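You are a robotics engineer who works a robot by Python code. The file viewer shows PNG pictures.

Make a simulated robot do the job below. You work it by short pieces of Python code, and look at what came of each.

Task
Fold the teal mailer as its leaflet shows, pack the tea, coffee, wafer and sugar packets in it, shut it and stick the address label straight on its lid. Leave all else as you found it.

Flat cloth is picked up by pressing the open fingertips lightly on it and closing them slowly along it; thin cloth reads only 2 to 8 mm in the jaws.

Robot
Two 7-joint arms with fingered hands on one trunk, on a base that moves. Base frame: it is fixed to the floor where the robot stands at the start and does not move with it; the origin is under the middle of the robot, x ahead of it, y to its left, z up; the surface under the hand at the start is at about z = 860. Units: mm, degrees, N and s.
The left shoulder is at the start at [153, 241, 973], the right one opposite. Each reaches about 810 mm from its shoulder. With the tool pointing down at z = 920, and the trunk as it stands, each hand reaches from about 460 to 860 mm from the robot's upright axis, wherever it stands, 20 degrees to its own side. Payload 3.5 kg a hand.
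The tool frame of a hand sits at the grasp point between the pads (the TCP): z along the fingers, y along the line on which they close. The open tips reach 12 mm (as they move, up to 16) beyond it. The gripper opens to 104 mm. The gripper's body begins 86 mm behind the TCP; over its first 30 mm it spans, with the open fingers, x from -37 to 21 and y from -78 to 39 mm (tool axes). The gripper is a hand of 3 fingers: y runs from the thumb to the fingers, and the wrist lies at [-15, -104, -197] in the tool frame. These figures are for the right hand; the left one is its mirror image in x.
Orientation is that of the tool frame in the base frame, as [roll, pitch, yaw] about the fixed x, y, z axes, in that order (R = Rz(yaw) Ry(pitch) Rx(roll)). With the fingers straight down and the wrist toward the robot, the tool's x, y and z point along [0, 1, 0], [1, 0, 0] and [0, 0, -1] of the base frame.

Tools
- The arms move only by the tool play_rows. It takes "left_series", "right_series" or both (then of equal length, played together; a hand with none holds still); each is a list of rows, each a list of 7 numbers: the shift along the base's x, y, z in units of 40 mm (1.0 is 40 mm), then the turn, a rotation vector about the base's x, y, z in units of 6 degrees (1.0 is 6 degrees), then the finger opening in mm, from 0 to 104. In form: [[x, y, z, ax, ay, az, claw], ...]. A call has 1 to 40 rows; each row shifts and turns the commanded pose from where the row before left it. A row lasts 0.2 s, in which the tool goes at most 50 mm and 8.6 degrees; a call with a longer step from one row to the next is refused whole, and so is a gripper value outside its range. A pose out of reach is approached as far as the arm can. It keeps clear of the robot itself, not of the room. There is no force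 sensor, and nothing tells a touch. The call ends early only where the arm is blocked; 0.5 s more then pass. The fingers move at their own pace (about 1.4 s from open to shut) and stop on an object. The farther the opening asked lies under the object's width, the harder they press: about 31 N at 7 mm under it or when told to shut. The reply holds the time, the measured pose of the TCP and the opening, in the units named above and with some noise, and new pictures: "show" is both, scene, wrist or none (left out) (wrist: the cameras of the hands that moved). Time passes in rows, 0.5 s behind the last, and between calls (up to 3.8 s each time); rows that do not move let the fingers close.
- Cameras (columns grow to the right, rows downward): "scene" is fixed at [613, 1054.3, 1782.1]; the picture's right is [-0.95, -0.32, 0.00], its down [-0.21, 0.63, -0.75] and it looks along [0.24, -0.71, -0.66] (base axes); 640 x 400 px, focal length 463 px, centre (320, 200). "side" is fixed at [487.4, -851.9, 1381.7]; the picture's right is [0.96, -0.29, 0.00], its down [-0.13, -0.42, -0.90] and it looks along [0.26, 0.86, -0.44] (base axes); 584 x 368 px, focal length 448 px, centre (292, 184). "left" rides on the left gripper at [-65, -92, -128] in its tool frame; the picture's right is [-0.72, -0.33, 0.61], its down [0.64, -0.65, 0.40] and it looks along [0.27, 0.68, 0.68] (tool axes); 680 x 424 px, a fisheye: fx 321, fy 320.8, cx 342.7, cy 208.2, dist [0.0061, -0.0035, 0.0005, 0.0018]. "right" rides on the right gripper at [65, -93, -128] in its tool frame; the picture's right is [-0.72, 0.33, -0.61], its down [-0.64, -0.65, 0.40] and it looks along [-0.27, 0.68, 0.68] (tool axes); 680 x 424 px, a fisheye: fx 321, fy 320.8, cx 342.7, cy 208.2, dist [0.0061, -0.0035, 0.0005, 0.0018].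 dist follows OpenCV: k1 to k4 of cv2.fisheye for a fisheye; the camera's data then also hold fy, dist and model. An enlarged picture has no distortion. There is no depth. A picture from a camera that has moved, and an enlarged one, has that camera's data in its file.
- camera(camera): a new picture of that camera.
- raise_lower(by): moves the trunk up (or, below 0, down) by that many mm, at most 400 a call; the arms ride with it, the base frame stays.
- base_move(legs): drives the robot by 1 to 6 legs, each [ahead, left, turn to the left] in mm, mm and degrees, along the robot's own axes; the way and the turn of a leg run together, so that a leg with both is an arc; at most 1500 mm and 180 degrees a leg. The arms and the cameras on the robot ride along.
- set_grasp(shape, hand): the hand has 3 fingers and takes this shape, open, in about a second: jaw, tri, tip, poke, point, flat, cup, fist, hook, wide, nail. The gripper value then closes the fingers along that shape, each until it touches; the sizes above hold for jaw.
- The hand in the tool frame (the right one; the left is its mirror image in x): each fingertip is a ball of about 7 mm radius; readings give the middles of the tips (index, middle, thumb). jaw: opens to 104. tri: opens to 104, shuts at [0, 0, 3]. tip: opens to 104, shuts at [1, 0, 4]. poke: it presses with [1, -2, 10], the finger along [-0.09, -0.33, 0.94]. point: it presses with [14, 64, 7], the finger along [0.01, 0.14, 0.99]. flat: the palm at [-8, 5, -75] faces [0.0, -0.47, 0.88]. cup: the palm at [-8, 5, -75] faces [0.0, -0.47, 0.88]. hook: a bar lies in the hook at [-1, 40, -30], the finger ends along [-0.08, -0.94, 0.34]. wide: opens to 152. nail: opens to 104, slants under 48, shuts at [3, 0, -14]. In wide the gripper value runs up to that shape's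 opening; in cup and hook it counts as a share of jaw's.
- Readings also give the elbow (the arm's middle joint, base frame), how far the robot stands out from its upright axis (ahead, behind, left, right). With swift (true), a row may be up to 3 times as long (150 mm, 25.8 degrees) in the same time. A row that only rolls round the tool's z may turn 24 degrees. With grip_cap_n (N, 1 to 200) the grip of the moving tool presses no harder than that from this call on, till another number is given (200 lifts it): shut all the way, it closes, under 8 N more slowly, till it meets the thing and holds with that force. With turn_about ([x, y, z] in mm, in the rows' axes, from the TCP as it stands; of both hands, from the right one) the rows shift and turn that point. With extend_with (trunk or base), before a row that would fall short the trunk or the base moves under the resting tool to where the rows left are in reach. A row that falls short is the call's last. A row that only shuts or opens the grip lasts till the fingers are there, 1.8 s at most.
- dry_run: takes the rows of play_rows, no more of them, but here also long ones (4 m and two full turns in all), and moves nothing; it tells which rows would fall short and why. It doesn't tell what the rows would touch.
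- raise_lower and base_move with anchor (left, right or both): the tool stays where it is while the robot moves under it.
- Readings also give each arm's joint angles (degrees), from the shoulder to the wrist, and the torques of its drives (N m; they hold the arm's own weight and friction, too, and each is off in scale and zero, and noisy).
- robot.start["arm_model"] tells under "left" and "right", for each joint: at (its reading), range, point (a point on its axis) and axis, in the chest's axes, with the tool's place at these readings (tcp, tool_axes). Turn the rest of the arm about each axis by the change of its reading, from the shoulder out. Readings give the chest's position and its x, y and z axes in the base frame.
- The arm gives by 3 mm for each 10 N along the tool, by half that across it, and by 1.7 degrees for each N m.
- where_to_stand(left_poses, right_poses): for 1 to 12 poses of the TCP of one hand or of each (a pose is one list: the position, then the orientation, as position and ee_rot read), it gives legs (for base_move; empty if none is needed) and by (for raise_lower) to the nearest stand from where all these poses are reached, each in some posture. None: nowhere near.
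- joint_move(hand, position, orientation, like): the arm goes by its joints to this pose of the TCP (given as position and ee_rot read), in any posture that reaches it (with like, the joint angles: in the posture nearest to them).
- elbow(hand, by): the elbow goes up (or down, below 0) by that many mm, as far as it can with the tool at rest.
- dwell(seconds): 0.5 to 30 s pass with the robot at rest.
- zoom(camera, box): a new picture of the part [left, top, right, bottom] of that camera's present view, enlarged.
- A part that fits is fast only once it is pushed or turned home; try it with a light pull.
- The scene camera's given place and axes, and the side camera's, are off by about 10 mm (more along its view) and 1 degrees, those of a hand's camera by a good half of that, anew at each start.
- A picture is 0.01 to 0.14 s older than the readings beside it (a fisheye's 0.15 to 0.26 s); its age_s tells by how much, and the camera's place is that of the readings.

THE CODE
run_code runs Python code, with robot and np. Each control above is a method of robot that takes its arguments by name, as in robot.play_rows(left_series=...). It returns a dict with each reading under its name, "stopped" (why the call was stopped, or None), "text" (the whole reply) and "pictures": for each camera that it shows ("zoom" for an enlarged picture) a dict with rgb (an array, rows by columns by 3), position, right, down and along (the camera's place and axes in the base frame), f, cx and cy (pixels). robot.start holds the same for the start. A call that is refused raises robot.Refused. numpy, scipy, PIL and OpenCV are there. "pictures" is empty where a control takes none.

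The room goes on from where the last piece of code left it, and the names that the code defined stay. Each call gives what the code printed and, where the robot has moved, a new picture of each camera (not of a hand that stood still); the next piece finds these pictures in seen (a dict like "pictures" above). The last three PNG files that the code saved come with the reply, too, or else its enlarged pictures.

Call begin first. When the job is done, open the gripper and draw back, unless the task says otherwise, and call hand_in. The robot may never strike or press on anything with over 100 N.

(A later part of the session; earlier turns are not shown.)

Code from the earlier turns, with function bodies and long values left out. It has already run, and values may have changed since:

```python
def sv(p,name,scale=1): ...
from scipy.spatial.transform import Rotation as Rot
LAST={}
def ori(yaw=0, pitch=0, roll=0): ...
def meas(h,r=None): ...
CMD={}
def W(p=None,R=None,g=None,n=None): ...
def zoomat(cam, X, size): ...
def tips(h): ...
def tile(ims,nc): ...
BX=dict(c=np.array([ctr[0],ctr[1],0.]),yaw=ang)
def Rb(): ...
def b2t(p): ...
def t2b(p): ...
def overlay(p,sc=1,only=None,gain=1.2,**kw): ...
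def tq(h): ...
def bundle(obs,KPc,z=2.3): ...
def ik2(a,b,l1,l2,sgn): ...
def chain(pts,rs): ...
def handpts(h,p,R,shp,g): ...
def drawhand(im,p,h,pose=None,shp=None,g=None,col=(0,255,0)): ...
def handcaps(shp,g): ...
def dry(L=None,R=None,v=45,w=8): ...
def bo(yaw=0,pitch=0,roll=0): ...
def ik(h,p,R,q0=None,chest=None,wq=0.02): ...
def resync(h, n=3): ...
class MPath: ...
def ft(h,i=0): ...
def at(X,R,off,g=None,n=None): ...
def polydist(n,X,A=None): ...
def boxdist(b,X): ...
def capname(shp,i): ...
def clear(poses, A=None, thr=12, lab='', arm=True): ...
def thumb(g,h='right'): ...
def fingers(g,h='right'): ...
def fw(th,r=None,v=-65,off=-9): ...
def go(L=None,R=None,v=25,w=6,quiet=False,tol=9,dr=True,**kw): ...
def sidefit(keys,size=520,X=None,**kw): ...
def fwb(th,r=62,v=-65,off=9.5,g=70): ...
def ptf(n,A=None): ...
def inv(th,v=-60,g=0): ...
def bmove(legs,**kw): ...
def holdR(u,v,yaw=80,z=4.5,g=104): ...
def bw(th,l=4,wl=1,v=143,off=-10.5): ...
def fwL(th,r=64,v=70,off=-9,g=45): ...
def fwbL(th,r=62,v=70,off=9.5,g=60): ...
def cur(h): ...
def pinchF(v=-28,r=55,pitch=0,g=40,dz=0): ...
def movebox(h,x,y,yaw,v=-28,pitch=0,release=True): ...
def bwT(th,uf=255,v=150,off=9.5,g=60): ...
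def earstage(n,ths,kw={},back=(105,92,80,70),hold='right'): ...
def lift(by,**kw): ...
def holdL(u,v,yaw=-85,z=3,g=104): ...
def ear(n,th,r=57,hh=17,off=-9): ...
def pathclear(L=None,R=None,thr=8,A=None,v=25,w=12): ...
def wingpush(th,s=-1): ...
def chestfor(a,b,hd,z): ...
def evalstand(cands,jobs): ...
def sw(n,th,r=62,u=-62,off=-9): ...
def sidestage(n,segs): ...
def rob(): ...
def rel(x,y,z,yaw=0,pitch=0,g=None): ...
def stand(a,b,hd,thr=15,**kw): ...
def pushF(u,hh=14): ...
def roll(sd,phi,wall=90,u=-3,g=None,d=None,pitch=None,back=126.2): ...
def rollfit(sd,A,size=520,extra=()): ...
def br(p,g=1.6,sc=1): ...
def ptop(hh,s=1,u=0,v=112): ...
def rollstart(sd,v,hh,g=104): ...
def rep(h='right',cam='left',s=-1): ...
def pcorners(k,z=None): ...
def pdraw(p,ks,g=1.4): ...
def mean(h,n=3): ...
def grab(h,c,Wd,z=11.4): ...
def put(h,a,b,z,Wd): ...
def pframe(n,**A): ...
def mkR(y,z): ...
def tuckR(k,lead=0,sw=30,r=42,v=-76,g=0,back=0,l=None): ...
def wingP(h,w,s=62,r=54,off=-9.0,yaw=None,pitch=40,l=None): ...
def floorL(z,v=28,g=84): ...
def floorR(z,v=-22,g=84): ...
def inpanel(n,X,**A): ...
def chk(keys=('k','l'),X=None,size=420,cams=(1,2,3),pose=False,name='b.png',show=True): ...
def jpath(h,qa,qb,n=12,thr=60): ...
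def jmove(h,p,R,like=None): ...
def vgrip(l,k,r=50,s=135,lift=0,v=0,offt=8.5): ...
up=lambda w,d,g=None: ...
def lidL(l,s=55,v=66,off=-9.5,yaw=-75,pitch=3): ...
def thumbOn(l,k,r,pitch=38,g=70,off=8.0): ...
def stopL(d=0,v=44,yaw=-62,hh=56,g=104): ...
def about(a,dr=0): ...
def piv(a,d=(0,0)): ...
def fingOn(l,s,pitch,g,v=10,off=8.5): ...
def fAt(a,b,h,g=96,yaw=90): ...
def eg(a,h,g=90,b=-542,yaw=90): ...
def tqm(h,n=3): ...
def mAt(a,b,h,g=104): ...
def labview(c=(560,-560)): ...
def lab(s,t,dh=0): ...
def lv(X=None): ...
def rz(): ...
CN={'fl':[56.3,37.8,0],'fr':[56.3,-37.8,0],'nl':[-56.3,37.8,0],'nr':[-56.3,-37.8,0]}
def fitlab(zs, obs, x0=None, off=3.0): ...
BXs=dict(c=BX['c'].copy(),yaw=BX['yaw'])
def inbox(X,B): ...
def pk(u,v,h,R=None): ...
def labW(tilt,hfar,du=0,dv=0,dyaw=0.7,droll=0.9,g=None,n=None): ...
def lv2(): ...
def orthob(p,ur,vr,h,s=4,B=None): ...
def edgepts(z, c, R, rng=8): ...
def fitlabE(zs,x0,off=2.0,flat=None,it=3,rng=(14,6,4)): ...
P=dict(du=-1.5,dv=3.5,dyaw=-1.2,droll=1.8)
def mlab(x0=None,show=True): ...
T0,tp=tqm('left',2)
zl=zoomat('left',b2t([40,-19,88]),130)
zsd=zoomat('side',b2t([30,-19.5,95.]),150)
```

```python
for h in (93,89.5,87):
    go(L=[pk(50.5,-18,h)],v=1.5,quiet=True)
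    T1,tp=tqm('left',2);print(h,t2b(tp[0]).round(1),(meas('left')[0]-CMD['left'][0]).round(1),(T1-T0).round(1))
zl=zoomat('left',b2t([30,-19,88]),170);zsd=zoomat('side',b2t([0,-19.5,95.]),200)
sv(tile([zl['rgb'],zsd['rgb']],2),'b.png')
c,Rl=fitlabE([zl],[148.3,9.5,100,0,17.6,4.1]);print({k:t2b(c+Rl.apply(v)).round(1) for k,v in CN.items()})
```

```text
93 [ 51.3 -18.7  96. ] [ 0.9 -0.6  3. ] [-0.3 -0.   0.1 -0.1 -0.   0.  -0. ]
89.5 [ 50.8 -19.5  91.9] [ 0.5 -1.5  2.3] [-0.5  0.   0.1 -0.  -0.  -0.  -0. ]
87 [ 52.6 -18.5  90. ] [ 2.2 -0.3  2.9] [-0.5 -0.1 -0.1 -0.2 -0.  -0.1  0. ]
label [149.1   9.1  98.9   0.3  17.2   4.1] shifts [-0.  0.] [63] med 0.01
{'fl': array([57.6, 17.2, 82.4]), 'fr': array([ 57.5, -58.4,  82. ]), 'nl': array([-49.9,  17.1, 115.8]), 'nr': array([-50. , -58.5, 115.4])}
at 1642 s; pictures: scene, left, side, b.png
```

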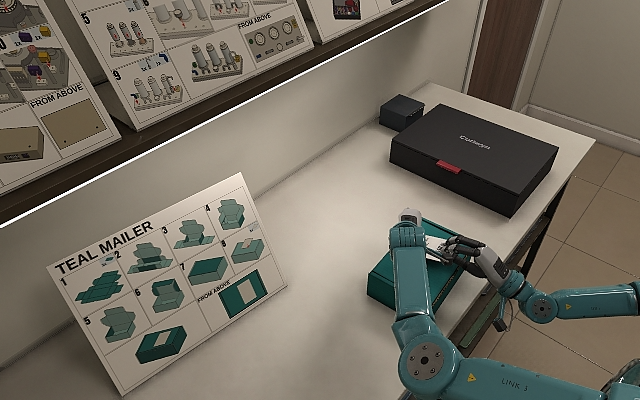

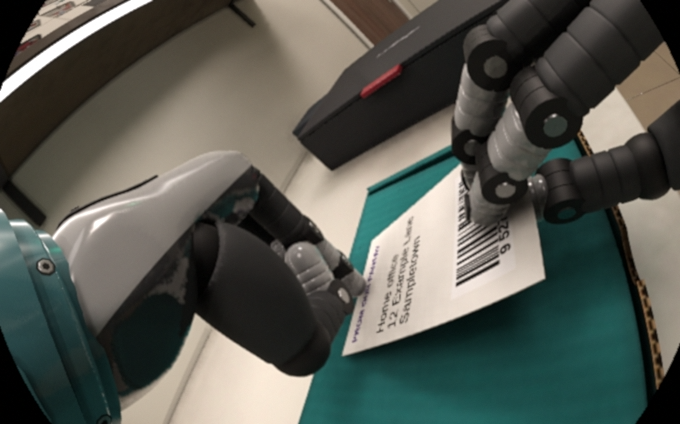

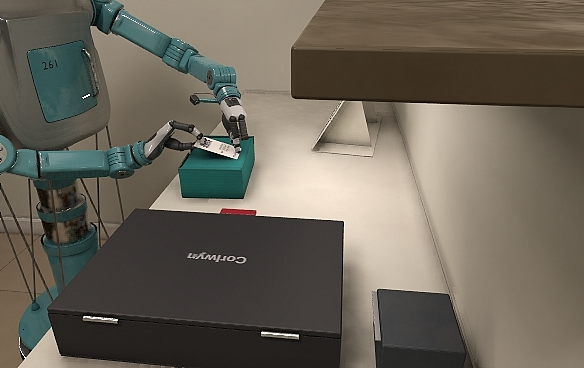

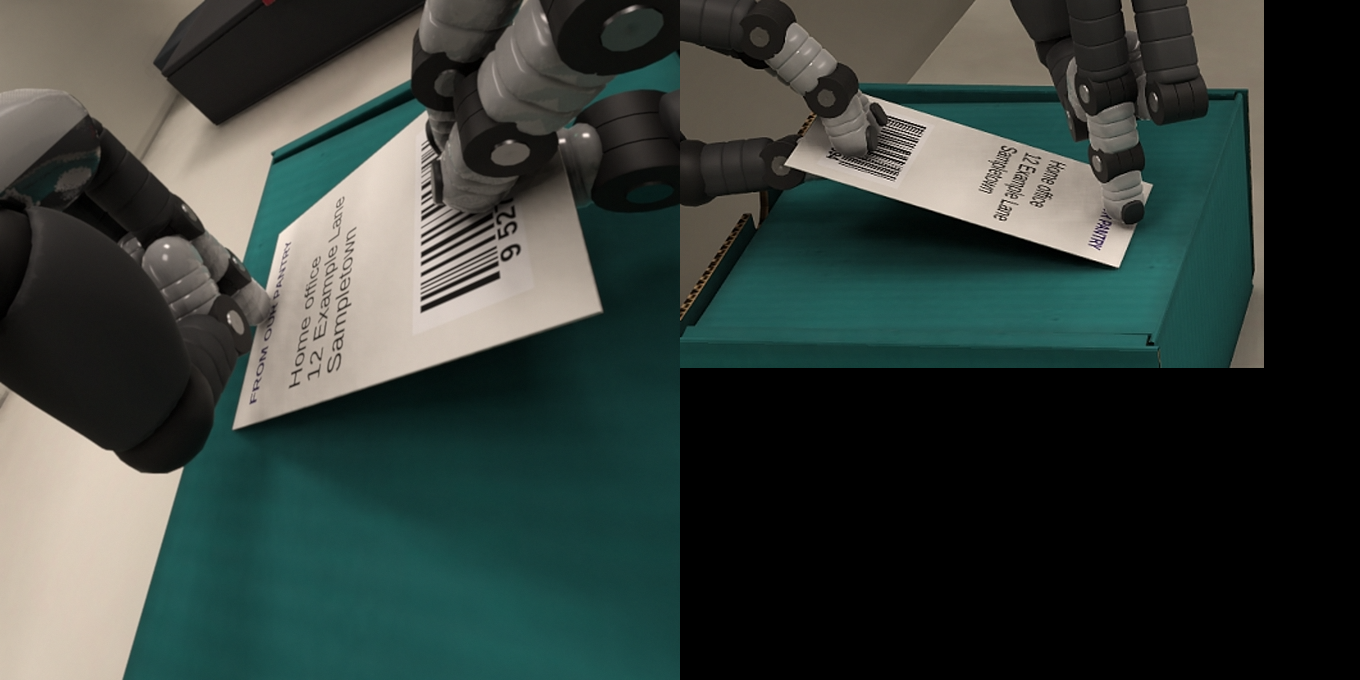

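```python
def jacF(h,dT):
    # force at the finger from the change of the joint torques
    q=np.array(LAST[h+'_joints'] if h+'_joints' in LAST else qs(h),float);J=[]
    return q
print([k for k in LAST])
for h in (85,83):
    go(L=[pk(49.5,-18,h)],v=1,quiet=True)
    T1,tp=tqm('left',2);print(h,t2b(tp[0]).round(1),(meas('left')[0]-CMD['left'][0]).round(1),(T1-T0).round(1))
def lv3():
    zl=zoomat('left',b2t([20,-19,88]),190);zsd=zoomat('side',b2t([-10,-19.5,95.]),220)
    sv(tile([zl['rgb'],zsd['rgb']],2),'b.png');return zl,zsd
zl,zsd=lv3()
c,Rl=fitlabE([zl],[148.3,9.5,99,0,17.2,4.1]);print({k:t2b(c+Rl.apply(v)).round(1) for k,v in CN.items()})
```

```text
and cy of its own', '2.59 times; it has an f, cx and cy of its own', '2.87 times; it has an f, cx and cy of its own', '3.14 times; it has an f, cx and cy of its own', '2.88 times; it has an f, cx and cy of its own', '3.56 times; it has an f, cx and cy of its own', '3.87 times; it has an f, cx and cy of its own', '3.89 times; it has an f, cx and cy of its own', '3.57 times; it has an f, cx and cy of its own', '0.93 times; it has an f, cx and cy of its own', '3.54 times; it has an f, cx and cy of its own', '3.60 times; it has an f, cx and cy of its own', '3.91 times; it has an f, cx and cy of its own', '2.82 times; it has an f, cx and cy of its own', '5.71 times; it has an f, cx and cy of its own', '6.49 times; it has an f, cx and cy of its own', '4.86 times; it has an f, cx and cy of its own', '4.85 times; it has an f, cx and cy of its own', '2.58 times; it has an f, cx and cy of its own', '3.08 times; it has an f, cx and cy of its own', '3.81 times; it has an f, cx and cy of its own', '1.89 times; it has an f, cx and cy of its own', '3.07 times; it has an f, cx and cy of its own', '3.26 times; it has an f, cx and cy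 of its own', '2.65 times; it has an f, cx and cy of its own', '1.71 times; it has an f, cx and cy of its own', '1.70 times; it has an f, cx and cy of its own', '10.67 times; it has an f, cx and cy of its own', '3.37 times; it has an f, cx and cy of its own', '2.84 times; it has an f, cx and cy of its own', '10.26 times; it has an f, cx and cy of its own', '3.74 times; it has an f, cx and cy of its own', '3.83 times; it has an f, cx and cy of its own', '11.04 times; it has an f, cx and cy of its own', '5.60 times; it has an f, cx and cy of its own', '5.27 times; it has an f, cx and cy of its own', '11.43 times; it has an f, cx and cy of its own', '1.52 times; it has an f, cx and cy of its own', '1.27 times; it has an f, cx and cy of its own', '1.56 times; it has an f, cx and cy of its own', '1.57 times; it has an f, cx and cy of its own', '1.03 times; it has an f, cx and cy of its own', '4.81 times; it has an f, cx and cy of its own', '0.49 times; it has an f, cx and cy of its own', '1.49 times; it has an f, cx and cy of its own', '2.19 times; it has an f, cx and cy of its own', '1.78 times; it has an f, cx and cy of its own', '1.59 times; it has an f, cx and cy of its own', '1.84 times; it has an f, cx and cy of its own', '1.64 times; it has an f, cx and cy of its own', '2.89 times; it has an f, cx and cy of its own', '1.39 times; it has an f, cx and cy of its own', '4.22 times; it has an f, cx and cy of its own', '4.84 times; it has an f, cx and cy of its own', '4.00 times; it has an f, cx and cy of its own', '10.53 times; it has an f, cx and cy of its own', '1.19 times; it has an f, cx and cy of its own', '1.18 times; it has an f, cx and cy of its own', '1.33 times; it has an f, cx and cy of its own', '1.42 times; it has an f, cx and cy of its own', '5.33 times; it has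 an f, cx and cy of its own', '1.40 times; it has an f, cx and cy of its own', '3.90 times; it has an f, cx and cy of its own', '1.28 times; it has an f, cx and cy of its own', '1.68 times; it has an f, cx and cy of its own', '1.62 times; it has an f, cx and cy of its own', '1.91 times; it has an f, cx and cy of its own', '5.16 times; it has an f, cx and cy of its own', '3.45 times; it has an f, cx and cy of its own', '8.00 times; it has an f, cx and cy of its own', '8.65 times; it has an f, cx and cy of its own', '2.28 times; it has an f, cx and cy of its own', '3.48 times; it has an f, cx and cy of its own', '2.48 times; it has an f, cx and cy of its own', '5.18 times; it has an f, cx and cy of its own', '3.72 times; it has an f, cx and cy of its own', '3.44 times; it has an f, cx and cy of its own', '3.51 times; it has an f, cx and cy of its own', '3.64 times; it has an f, cx and cy of its own', '4.44 times; it has an f, cx and cy of its own', '8.51 times; it has an f, cx and cy of its own', '8.36 times; it has an f, cx and cy of its own', '8.21 times; it has an f, cx and cy of its own', '3.10 times; it has an f, cx and cy of its own', '7.21 times; it has an f, cx and cy of its own', '3.77 times; it has an f, cx and cy of its own', '3.98 times; it has an f, cx and cy of its own', '4.08 times; it has an f, cx and cy of its own', '3.96 times; it has an f, cx and cy of its own', '4.06 times; it has an f, cx and cy of its own', '0.97 times; it has an f, cx and cy of its own', '11.50 times; it has an f, cx and cy of its own', '4.09 times; it has an f, cx and cy of its own', '1.31 times; it has an f, cx and cy of its own', '4.30 times; it has an f, cx and cy of its own', '4.33 times; it has an f, cx and cy of its own', '4.38 times; it has an f, cx and cy of its own', '7.22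 times; it has an f, cx and cy of its own', '4.55 times; it has an f, cx and cy of its own', '4.63 times; it has an f, cx and cy of its own', '7.08 times; it has an f, cx and cy of its own', '1.54 times; it has an f, cx and cy of its own', '4.13 times; it has an f, cx and cy of its own', '3.40 times; it has an f, cx and cy of its own', '13.62 times; it has an f, cx and cy of its own', '5.24 times; it has an f, cx and cy of its own', '16.00 times; it has an f, cx and cy of its own', '6.13 times; it has an f, cx and cy of its own', '7.80 times; it has an f, cx and cy of its own', '6.50 times; it has an f, cx and cy of its own', '7.06 times; it has an f, cx and cy of its own', '6.45 times; it has an f, cx and cy of its own', '7.07 times; it has an f, cx and cy of its own', '6.51 times; it has an f, cx and cy of its own', '7.16 times; it has an f, cx and cy of its own', '1.72 times; it has an f, cx and cy of its own', '6.39 times; it has an f, cx and cy of its own', '7.90 times; it has an f, cx and cy of its own', '3.31 times; it has an f, cx and cy of its own', '4.83 times; it has an f, cx and cy of its own', '12.12 times; it has an f, cx and cy of its own', '4.48 times; it has an f, cx and cy of its own', '11.77 times; it has an f, cx and cy of its own', '1.67 times; it has an f, cx and cy of its own', '1.86 times; it has an f, cx and cy of its own', '1.95 times; it has an f, cx and cy of its own', '2.06 times; it has an f, cx and cy of its own', '2.17 times; it has an f, cx and cy of its own', '3.36 times; it has an f, cx and cy of its own', '3.67 times; it has an f, cx and cy of its own', '1.96 times; it has an f, cx and cy of its own', '13.06 times; it has an f, cx and cy of its own', '1.79 times; it has an f, cx and cy of its own', '1.65 times; it has an f, cx and cy of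 its own', '12.90 times; it has an f, cx and cy of its own', '2.03 times; it has an f, cx and cy of its own', '2.80 times; it has an f, cx and cy of its own', '3.33 times; it has an f, cx and cy of its own', '4.49 times; it has an f, cx and cy of its own', '4.60 times; it has an f, cx and cy of its own', '6.78 times; it has an f, cx and cy of its own', '7.58 times; it has an f, cx and cy of its own', '1.60 times; it has an f, cx and cy of its own', '2.40 times; it has an f, cx and cy of its own', '6.67 times; it has an f, cx and cy of its own', '6.94 times; it has an f, cx and cy of its own', '2.20 times; it has an f, cx and cy of its own', '5.26 times; it has an f, cx and cy of its own', '5.97 times; it has an f, cx and cy of its own', '0.88 times; it has an f, cx and cy of its own', '8.98 times; it has an f, cx and cy of its own', '1.41 times; it has an f, cx and cy of its own', '7.04 times; it has an f, cx and cy of its own', '10.22 times; it has an f, cx and cy of its own', '1.55 times; it has an f, cx and cy of its own', '7.68 times; it has an f, cx and cy of its own']
85 [ 51.3 -20.3  89.5] [ 1.1 -1.5  4.3] [-2.5 -0.1 -1.  -0.3  0.  -0.4 -0. ]
83 [ 52.2 -21.6  89.3] [ 1.  -1.   5.2] [-3.4 -0.1 -1.7 -1.1 -0.  -0.8 -0.1]
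label [147.9   9.4 100.    0.5  17.6   4. ] shifts [-0.  0.] [61] med 0.02
{'fl': array([56.4, 17.5, 83.4]), 'fr': array([ 56.1, -58.1,  82.7]), 'nl': array([-50.9,  17.7, 117.3]), 'nr': array([-51.2, -57.9, 116.7])}
at 1646 s; pictures: scene, side, b.png
```

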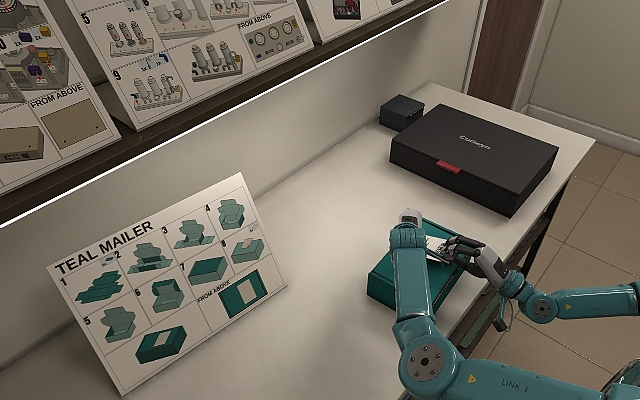

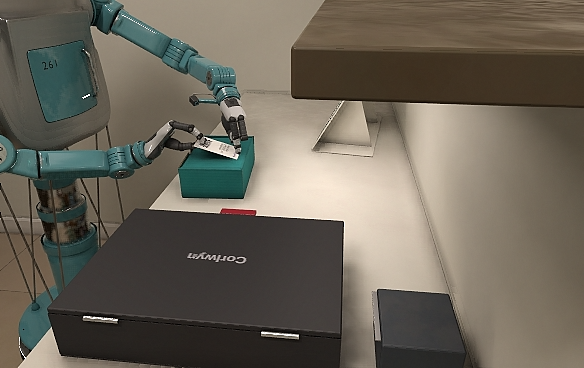

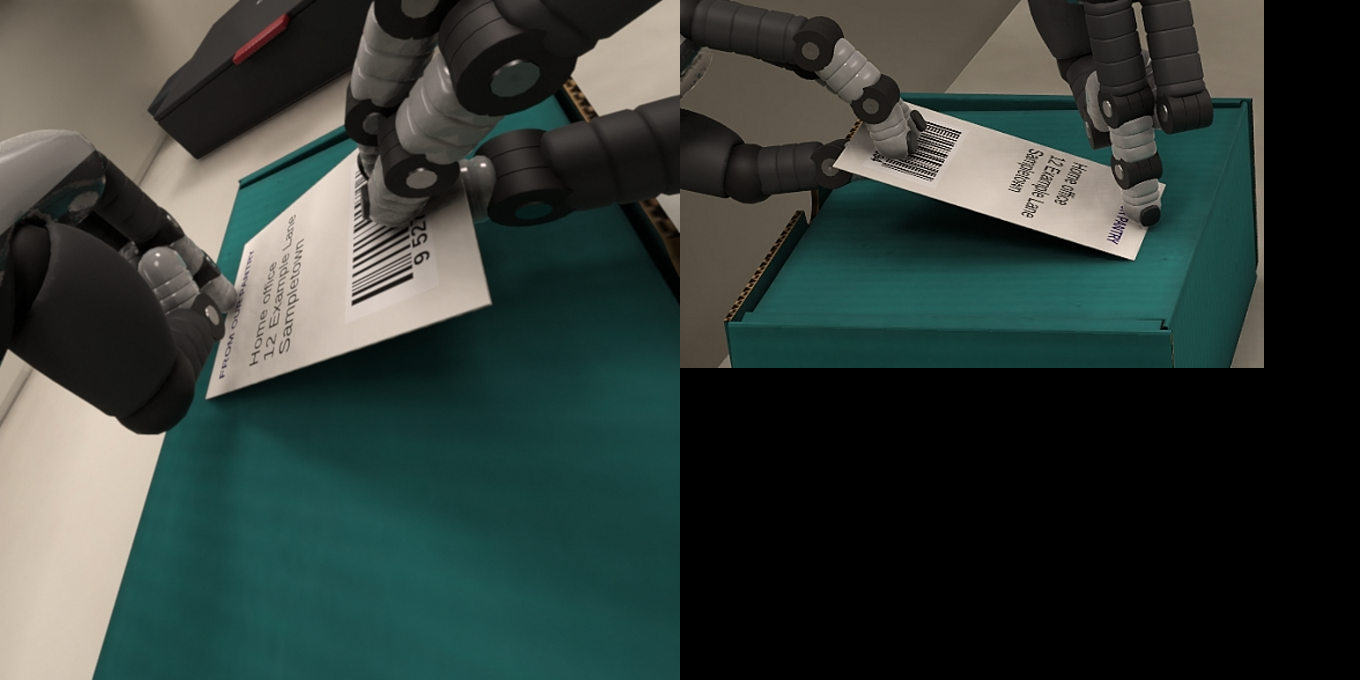

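```python
pr,Rr=CMD['right'][0].copy(),CMD['right'][1]
print(t2b(tips('right')[2]))
go(R=[W(pr+Rr.apply([0,4,0]),Rr,11,n=8)],v=2)
print(t2b(tips('right')[2]),(tqm('left',1)[0]-T0).round(1))
zl,zsd=lv3()
c,Rl=fitlabE([zl],[148.3,9.5,99,0,17.2,4.1]);print({k:t2b(c+Rl.apply(v)).round(1) for k,v in CN.items()})
```

```text
[-38.2 -19.9 105.8]
L [196.7  16.6  90.1] ypr [-57.7  19.4   0. ] gap 0.1 poke | err [ 0.6 -0.4  3.9] 0.5deg | q [ 62  18 -64  66  64 -33  -9]
R [105.3   6.7 114.8] ypr [ 5.  76.  -2.3] gap 9.8 jaw | err [ 0.4 -1.   1.7] 0.4deg | q [  24   14  -57   81 -112  -46  130]
[-40.6 -20.6 101.4] [-2.4 -0.3 -1.1 -0.8 -0.  -0.5  0. ]
label [148.7  10.4  97.6   0.5  15.9   4. ] shifts [-0.  0.] [63] med 0.02
{'fl': array([57.7, 18.4, 82.5]), 'fr': array([ 57.4, -57.2,  81.9]), 'nl': array([-50.6,  18.5, 113.4]), 'nr': array([-50.9, -57.1, 112.7])}
at 1654 s; pictures: scene, right, side, b.png
```

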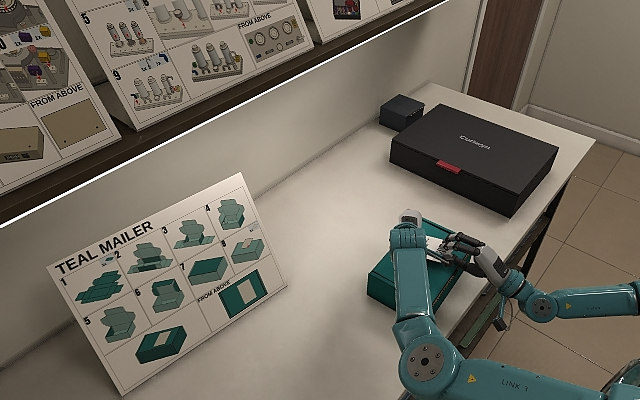

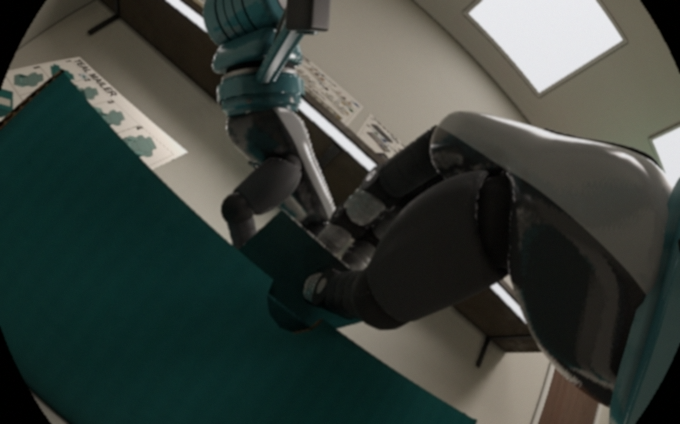

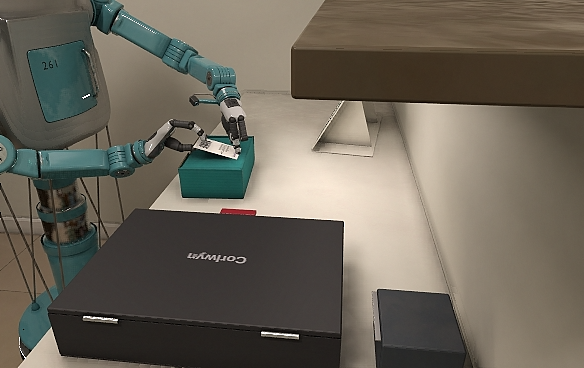

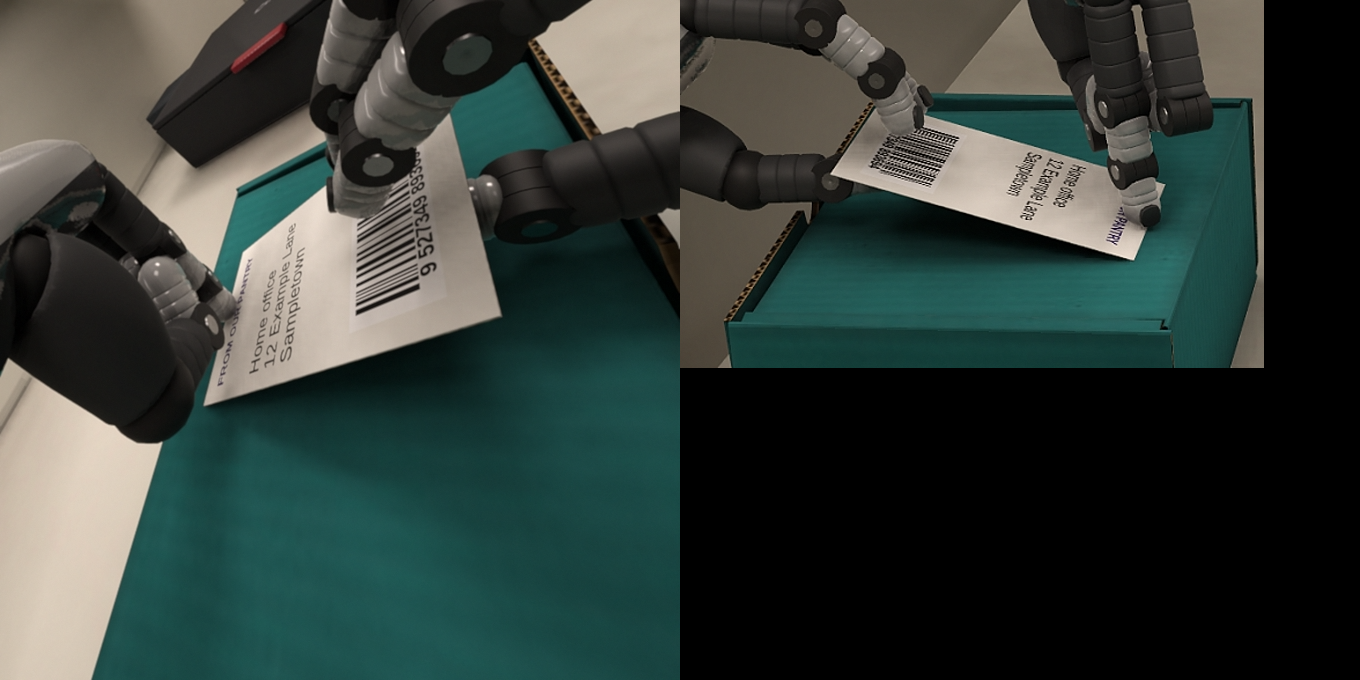

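```python
go(L=[pk(49.5,-18,81.5)],v=1,quiet=True)
pr=CMD['right'][0].copy();eu=Rot.from_euler('z',BX['yaw'],degrees=True).apply([1,0,0])
go(R=[W(pr-eu*14+[0,0,-3])],v=1.5)
print(t2b(tips('right')[2]),(tqm('left',1)[0]-T0).round(1))
zl,zsd=lv3()
c,Rl=fitlabE([zl],[148.3,9.5,95,0,13.5,4.1],rng=(22,8,4));print({k:t2b(c+Rl.apply(v)).round(1) for k,v in CN.items()})
```

```text
L [196.7  16.1  89.9] ypr [-57.7  19.4   0. ] gap 0.1 poke | err [ 0.6 -1.   5.2] 0.5deg | q [ 62  18 -64  66  63 -33  -9]
R [ 90.    6.8 111.5] ypr [ 5.  76.1 -2.3] gap 9.9 jaw | err [-0.9  0.2  1.4] 0.4deg | q [  22   16  -57   83 -112  -46  128]
[-55.8 -19.3  98.1] [-3.3 -0.4 -1.8 -0.7  0.  -0.7 -0. ]
label [147.7  10.1  94.7   0.5  12.8   3.9] shifts [-0.1  0.1] [64] med 0.03
{'fl': array([57.5, 18.1, 82.5]), 'fr': array([ 57.2, -57.5,  81.9]), 'nl': array([-52.3,  18.4, 107.5]), 'nr': array([-52.6, -57.2, 106.8])}
at 1658 s; pictures: scene, right, side, b.png
```

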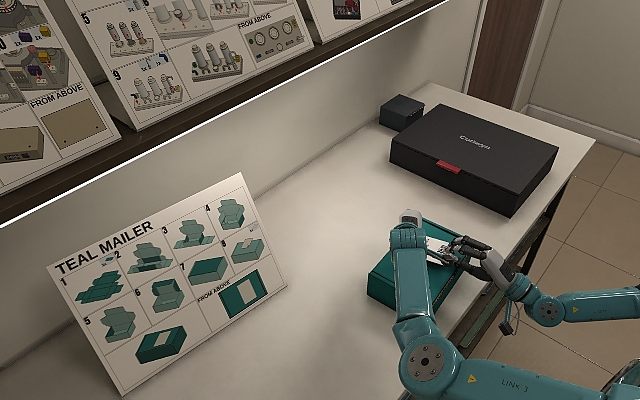

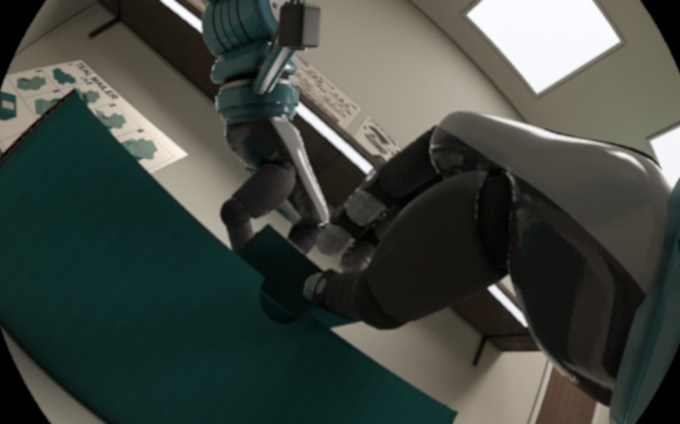

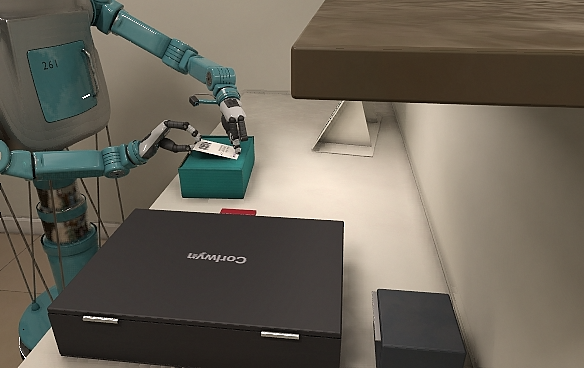

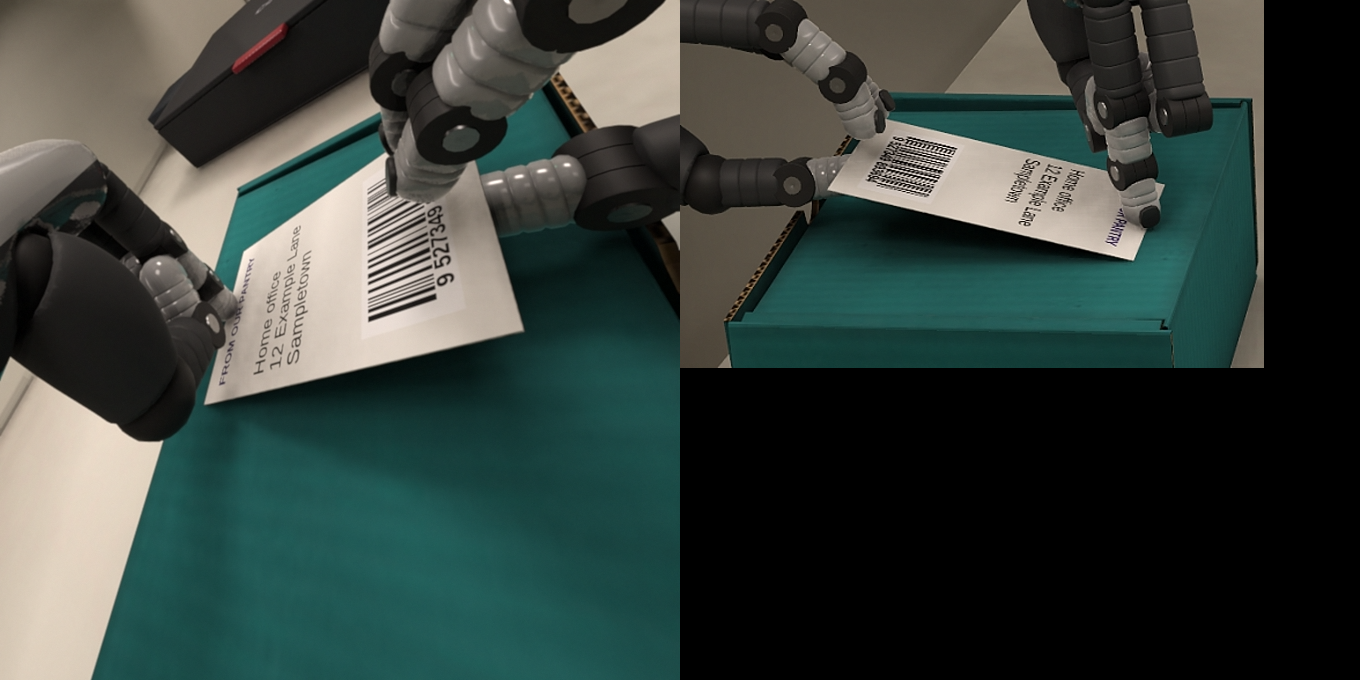

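```python
go(R=[W(pr-eu*17+[0,0,-6]),W(pr-eu*26+[0,0,-6])],v=1)
print(t2b(tips('right')[2]),(tqm('left',1)[0]-T0).round(1))
zl,zsd=lv3()
c,Rl=fitlabE([zl],[146,10,81,0,-1,4.0],rng=(22,8,4));print({k:t2b(c+Rl.apply(v)).round(1) for k,v in CN.items()})
```

```text
L [196.8  15.8  88.4] ypr [-57.7  19.4   0. ] gap 0.1 poke | err [ 0.8 -1.3  3.7] 0.5deg | q [ 62  18 -64  66  64 -33  -9]
R [ 79.8   4.5 108.7] ypr [ 4.9 76.1 -2.3] gap 9.9 jaw | err [ 0.9 -1.4  1.6] 0.4deg | q [  20   17  -57   85 -112  -47  128]
[-66.1 -21.   95.3] [-3.5 -0.  -1.8 -1.3 -0.1 -0.9 -0.1]
label [146.3   8.5  80.9   0.4  -1.8   3.5] shifts [-0.1  0.6] [69] med 0.01
{'fl': array([57.6, 16.3, 82.9]), 'fr': array([ 56.9, -59.3,  82.4]), 'nl': array([-55. ,  17.3,  79.4]), 'nr': array([-55.7, -58.3,  78.8])}
at 1662 s; pictures: scene, right, side, b.png
```

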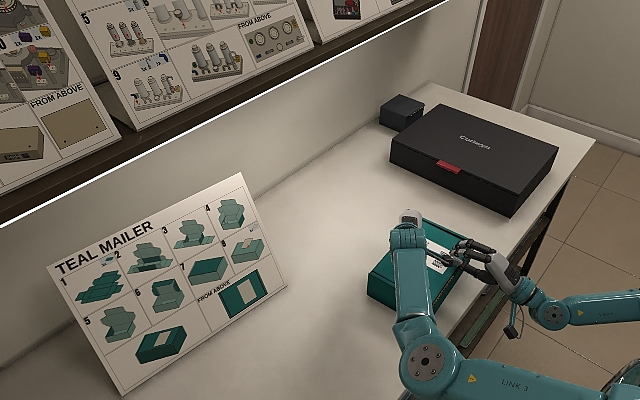

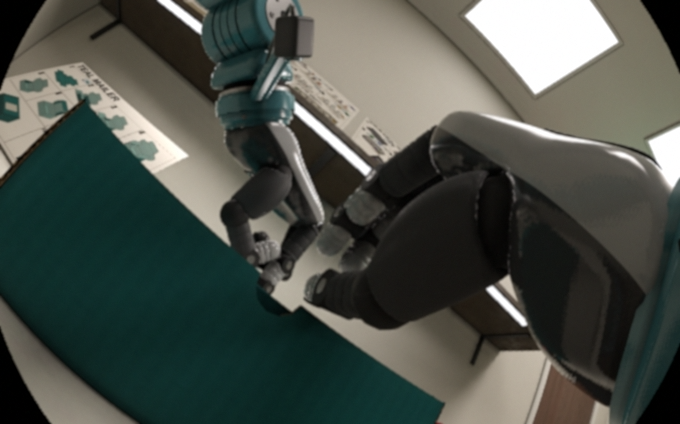

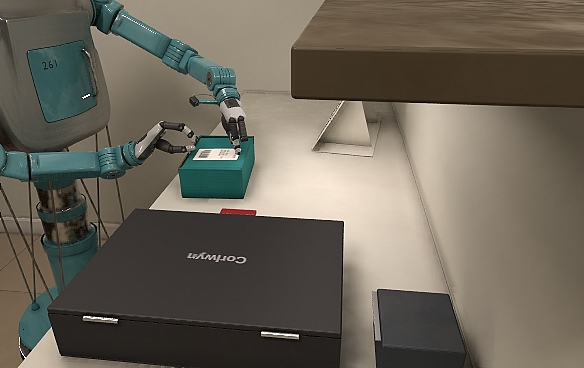

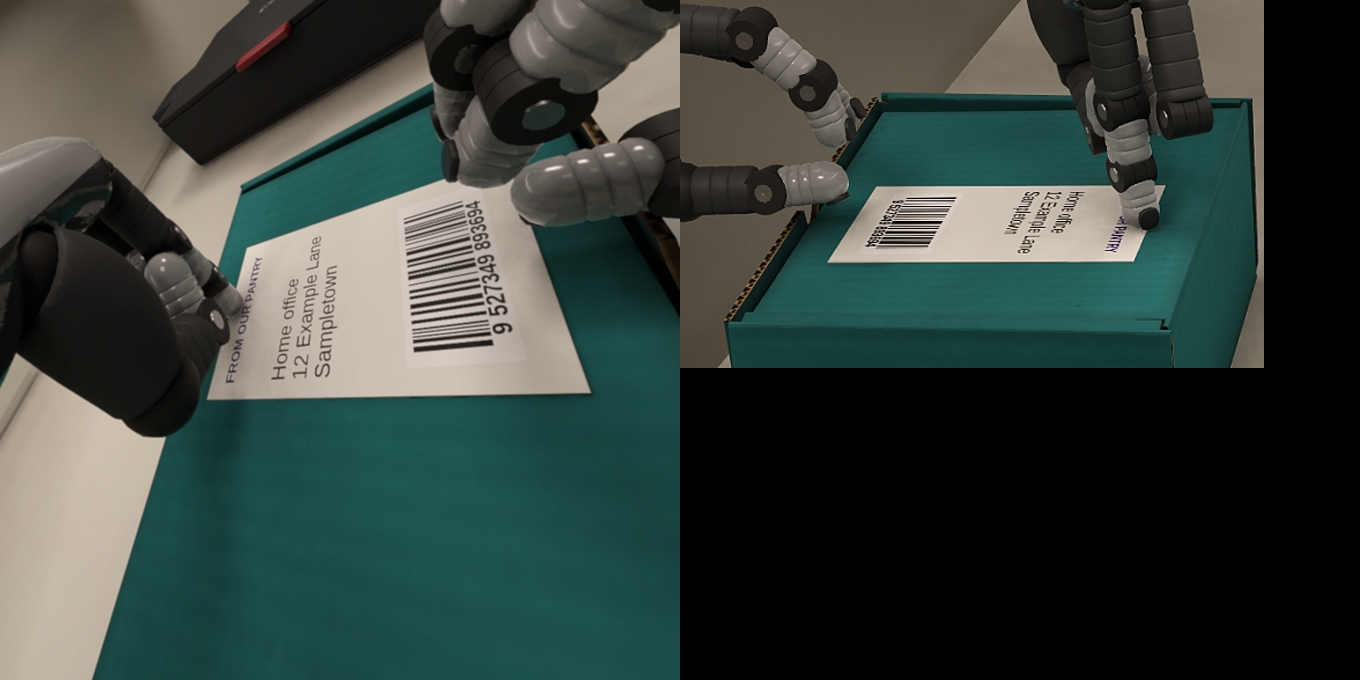

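```python
Rw=[W(pr-eu*50+[0,0,15]),W([30,-120,190],ori(15,50),60)]
pathclear(R=Rw,thr=10)
go(R=Rw,v=8,w=4)
go(L=[pk(49.5,-18,102)],v=3,quiet=True)
go(L=[pk(0,-19,100)],v=8,quiet=True)
T0,tp=tqm('left',2);print(t2b(tp[0]).round(1))
for h in (87,83,80,77):
    go(L=[pk(0,-19,h)],v=2,quiet=True)
    T1,tp=tqm('left',2);print(h,t2b(tp[0]).round(1),(meas('left')[0]-CMD['left'][0]).round(1),(T1-T0).round(1))
    if tp[0][2]<83: break
zl,zsd=lv3()
```

```text
L [196.8  15.7  88.2] ypr [-57.7  19.5   0. ] gap 0.1 poke | err [ 0.7 -1.4  3.5] 0.6deg | q [ 62  18 -64  66  64 -33  -9]
R [  29.6 -120.1  192. ] ypr [14.5 50.2  0.1] gap 59.4 jaw | err [-0.4 -0.1  2. ] 0.5deg | q [ 24  56 -46 127 -28 -29  80]
[ -0.6 -19.6 100.2]
87 [  0.2 -18.4  87.3] [ 0.4 -0.5  0.5] [-0.  -0.1 -0.1  0.1  0.  -0.   0. ]
83 [  0.3 -19.4  87.6] [-0.  -0.3  4. ] [-2.5  0.2 -1.5 -0.6  0.  -0.6 -0. ]
80 [  0.9 -20.5  88. ] [-0.  -0.6  6.8] [-4.6  0.7 -2.6 -1.5 -0.1 -1.  -0.1]
STOPPED: None ['left']
L [148.8   8.8  88.9] ypr [-57.7  20.2   0. ] gap 0.1 poke | err [ 2.1 -3.8  8.7] 1.2deg | q [ 57  22 -65  81  48 -35   8]
R [  28.8 -121.2  192.7] ypr [14.5 50.2  0.1] gap 59.4 jaw | err [-1.2 -1.2  2.7] 0.5deg | q [ 24  56 -46 127 -28 -29  80]
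Traceback (most recent call last):
  File "code227", line 8, in <module>
    go(L=[pk(0,-19,h)],v=2,quiet=True)
    ~~^^^^^^^^^^^^^^^^^^^^^^^^^^^^^^^^
  File "code31", line 7, in go
    return _go(L,R,v,w,quiet,tol,**kw)
  File "code18", line 17, in go
    raise RuntimeError('stopped')
RuntimeError: stopped
at 1678 s; pictures: scene, right, left, side
```

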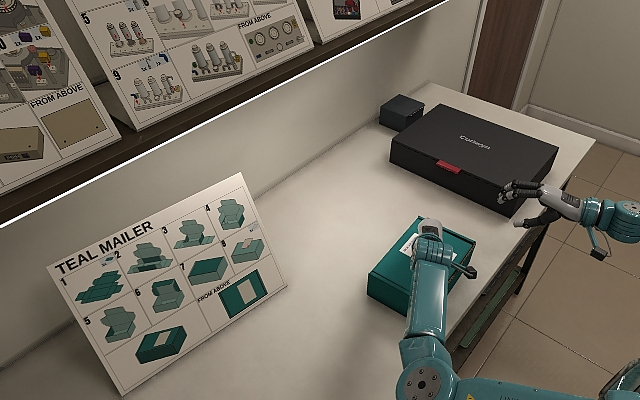

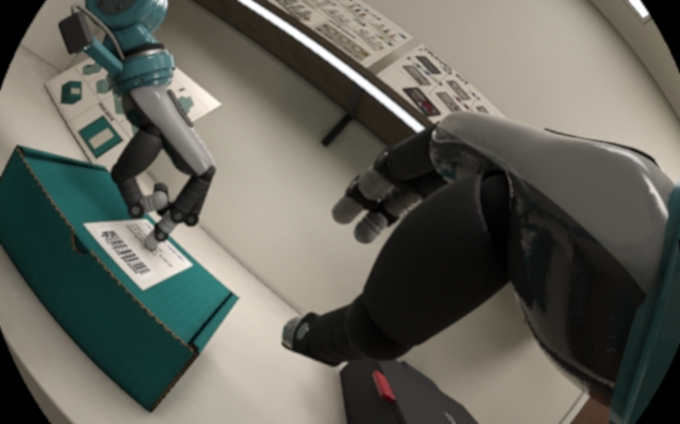

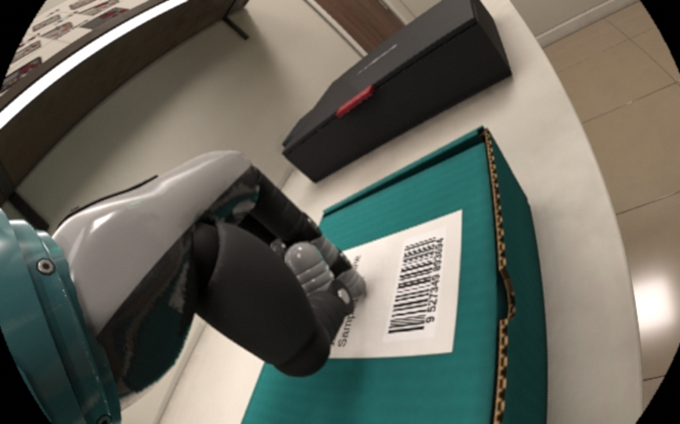

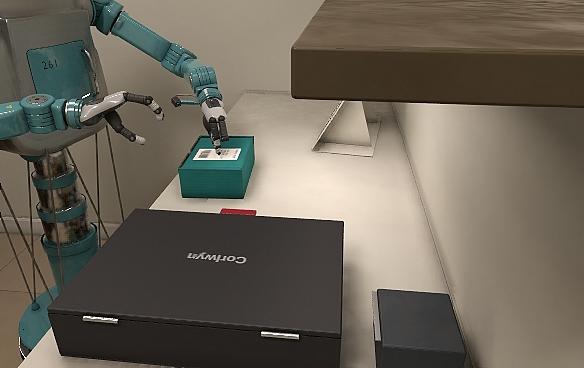

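```python
print(CMD['left'][0],meas('left')[0])
T1,tp=tqm('left',4);print((T1-T0).round(1),t2b(tp[0]).round(1))
def top(u): return 87.3+u*0.028
go(L=[pk(0,-19,100)],v=3,quiet=True,tol=14)
def press(u,v,d=9,hold=7):
    go(L=[pk(u,v,top(u)+12),pk(u,v,top(u)+3)],v=8,quiet=True,tol=14)
    Ta=tq('left')
    go(L=[pk(u,v,top(u)-d,),W(n=hold)],v=3,quiet=True,tol=14)
    print((u,v),t2b(tips('left')[0]).round(1),(tq('left')-Ta).round(1))
    go(L=[pk(u,v,top(u)+12)],v=4,quiet=True,tol=14)
for u,v in [(44,6),(44,-45),(0,-45),(-43,-45)]: press(u,v)
zl,zsd=lv3()
c,Rl=fitlabE([zl],[145,9,81,0,-1.8,3.6],rng=(12,8,4));print({k:t2b(c+Rl.apply(v)).round(1) for k,v in CN.items()})
```

```text
[148.8   8.8  88.9] [148.8   8.8  88.9]
[-6.7  3.4 -4.  -3.6 -0.3 -2.2 -0.3] [ -6.8 -16.5  87.3]
(44, 6) [42.2  9.4 85.8] [-7.8  1.5 -5.  -4.3 -0.8 -1.8 -0.3]
(44, -45) [ 44.9 -43.5  85.8] [-9.3  0.  -5.5 -2.9 -0.1 -2.1 -0.1]
(0, -45) [  0.8 -42.6  85.9] [-8.4  0.9 -5.5 -3.9  0.1 -2.2 -0.2]
(-43, -45) [-43.6 -42.2  84.5] [-7.7  2.4 -5.4 -4.   0.3 -2.2 -0.3]
label [146.    9.3  80.2   0.5  -2.    3.6] shifts [0. 0.] [59] med 0.0
{'fl': array([57.3, 17.1, 82.5]), 'fr': array([ 56.7, -58.5,  81.9]), 'nl': array([-55.3,  18. ,  78.6]), 'nr': array([-55.9, -57.6,  77.9])}
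at 1706 s; pictures: scene, left, side, b.png
```

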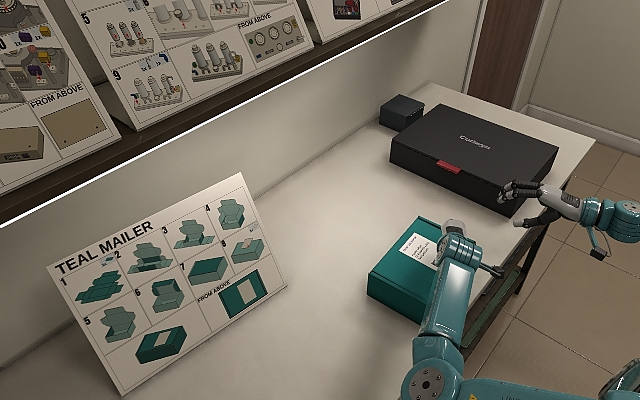

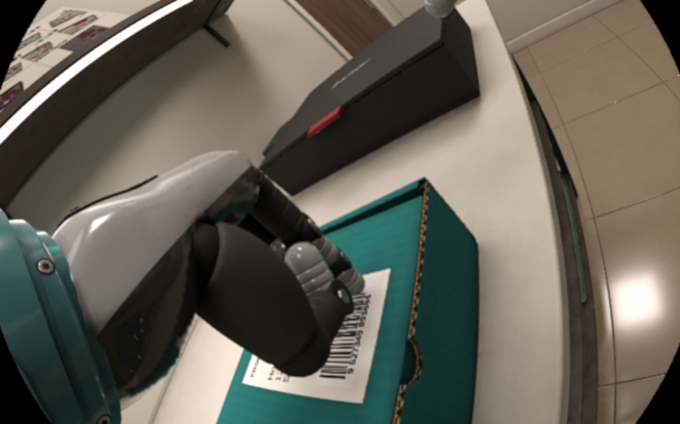

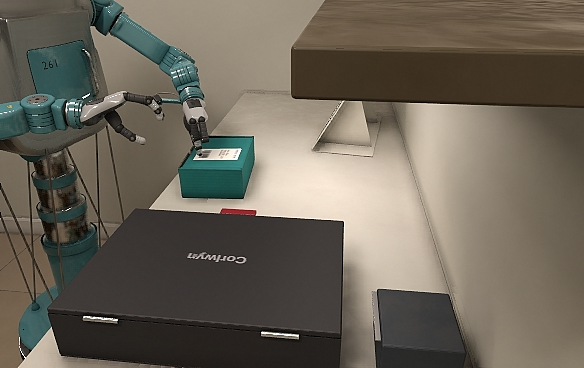

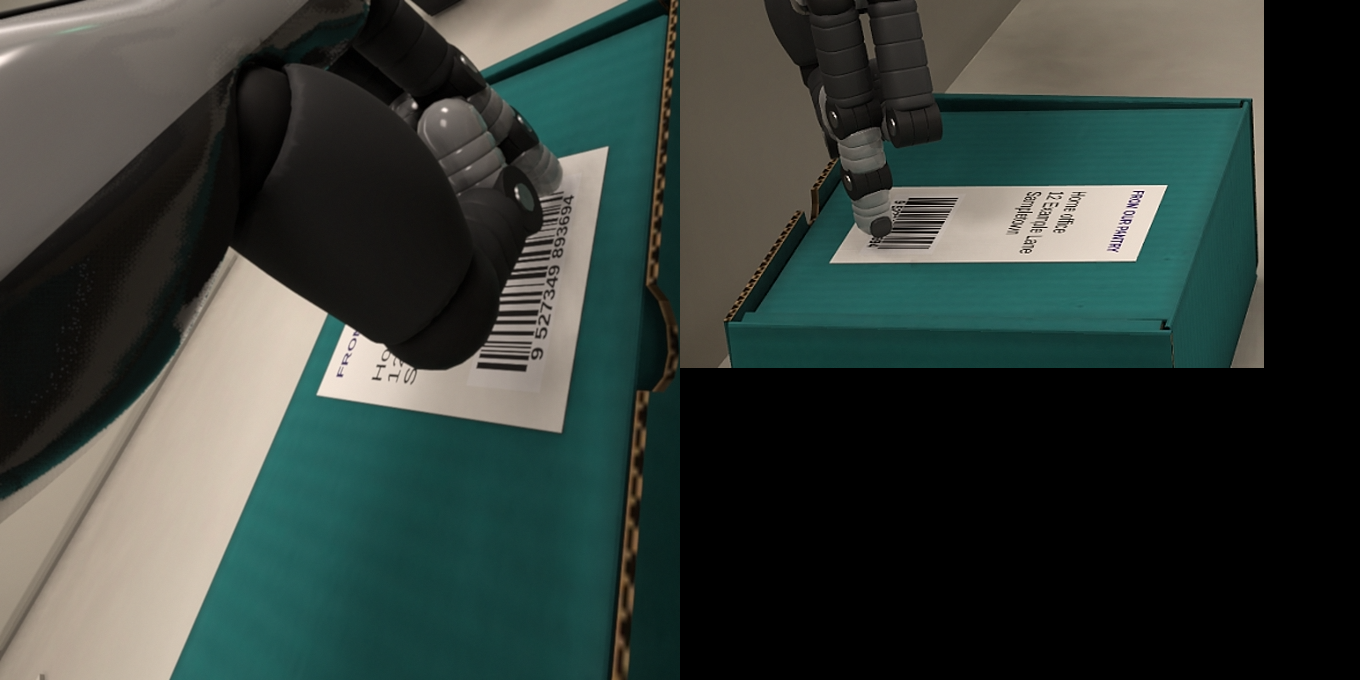

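```python
for u,v in [(-43,-19),(-43,6),(0,6),(22,-19),(-22,-19)]: press(u,v,d=8)
zA=zoomat('side',b2t([-10,-19.5,85.]),220)
go(L=[pk(0,-19,top(0)+12),pk(0,-19,top(0)+3)],v=8,quiet=True,tol=14)
T0,tp=tqm('left',1)
go(L=[pk(0,-19,top(0)-3.5)],v=2,quiet=True,tol=14)
T1,tp=tqm('left',1);print(t2b(tp[0]).round(1),(T1-T0).round(1))
go(L=[pk(7,-19,top(0)-3.3)],v=1,quiet=True,tol=14)
T1,tp=tqm('left',1);print(t2b(tp[0]).round(1),(T1-T0).round(1))
zB=zoomat('side',b2t([-10,-19.5,85.]),220)
d=np.clip(128+2*(zB['rgb'].astype(int)-zA['rgb'].astype(int)),0,255).astype(np.uint8)
sv(tile([zA['rgb'],zB['rgb'],d],3),'b.png')
```

```text
(-43, -19) [-43.1 -16.6  84.2] [-8.2  1.2 -6.4 -5.   0.1 -2.5 -0.2]
(-43, 6) [-44.9   8.   84.6] [-6.5  0.2 -5.  -4.   0.  -1.6 -0.2]
(0, 6) [-0.5  6.5 85.3] [-7.9  0.9 -5.6 -3.1  0.1 -2.1 -0.2]
(22, -19) [ 19.  -18.9  87.5] [-8.7  2.1 -5.9 -3.7 -0.3 -2.3 -0.2]
(-22, -19) [-23.5 -17.8  85. ] [-6.8  3.1 -4.9 -3.9 -0.2 -2.2 -0.3]
[ -1.4 -18.4  87. ] [-3.3  1.1 -2.8 -2.3 -0.2 -1.1 -0.2]
[  6.3 -20.6  85.6] [-3.5 -0.1 -2.5 -2.3 -0.2 -0.9 -0.2]
at 1741 s; pictures: scene, left, side, b.png
```

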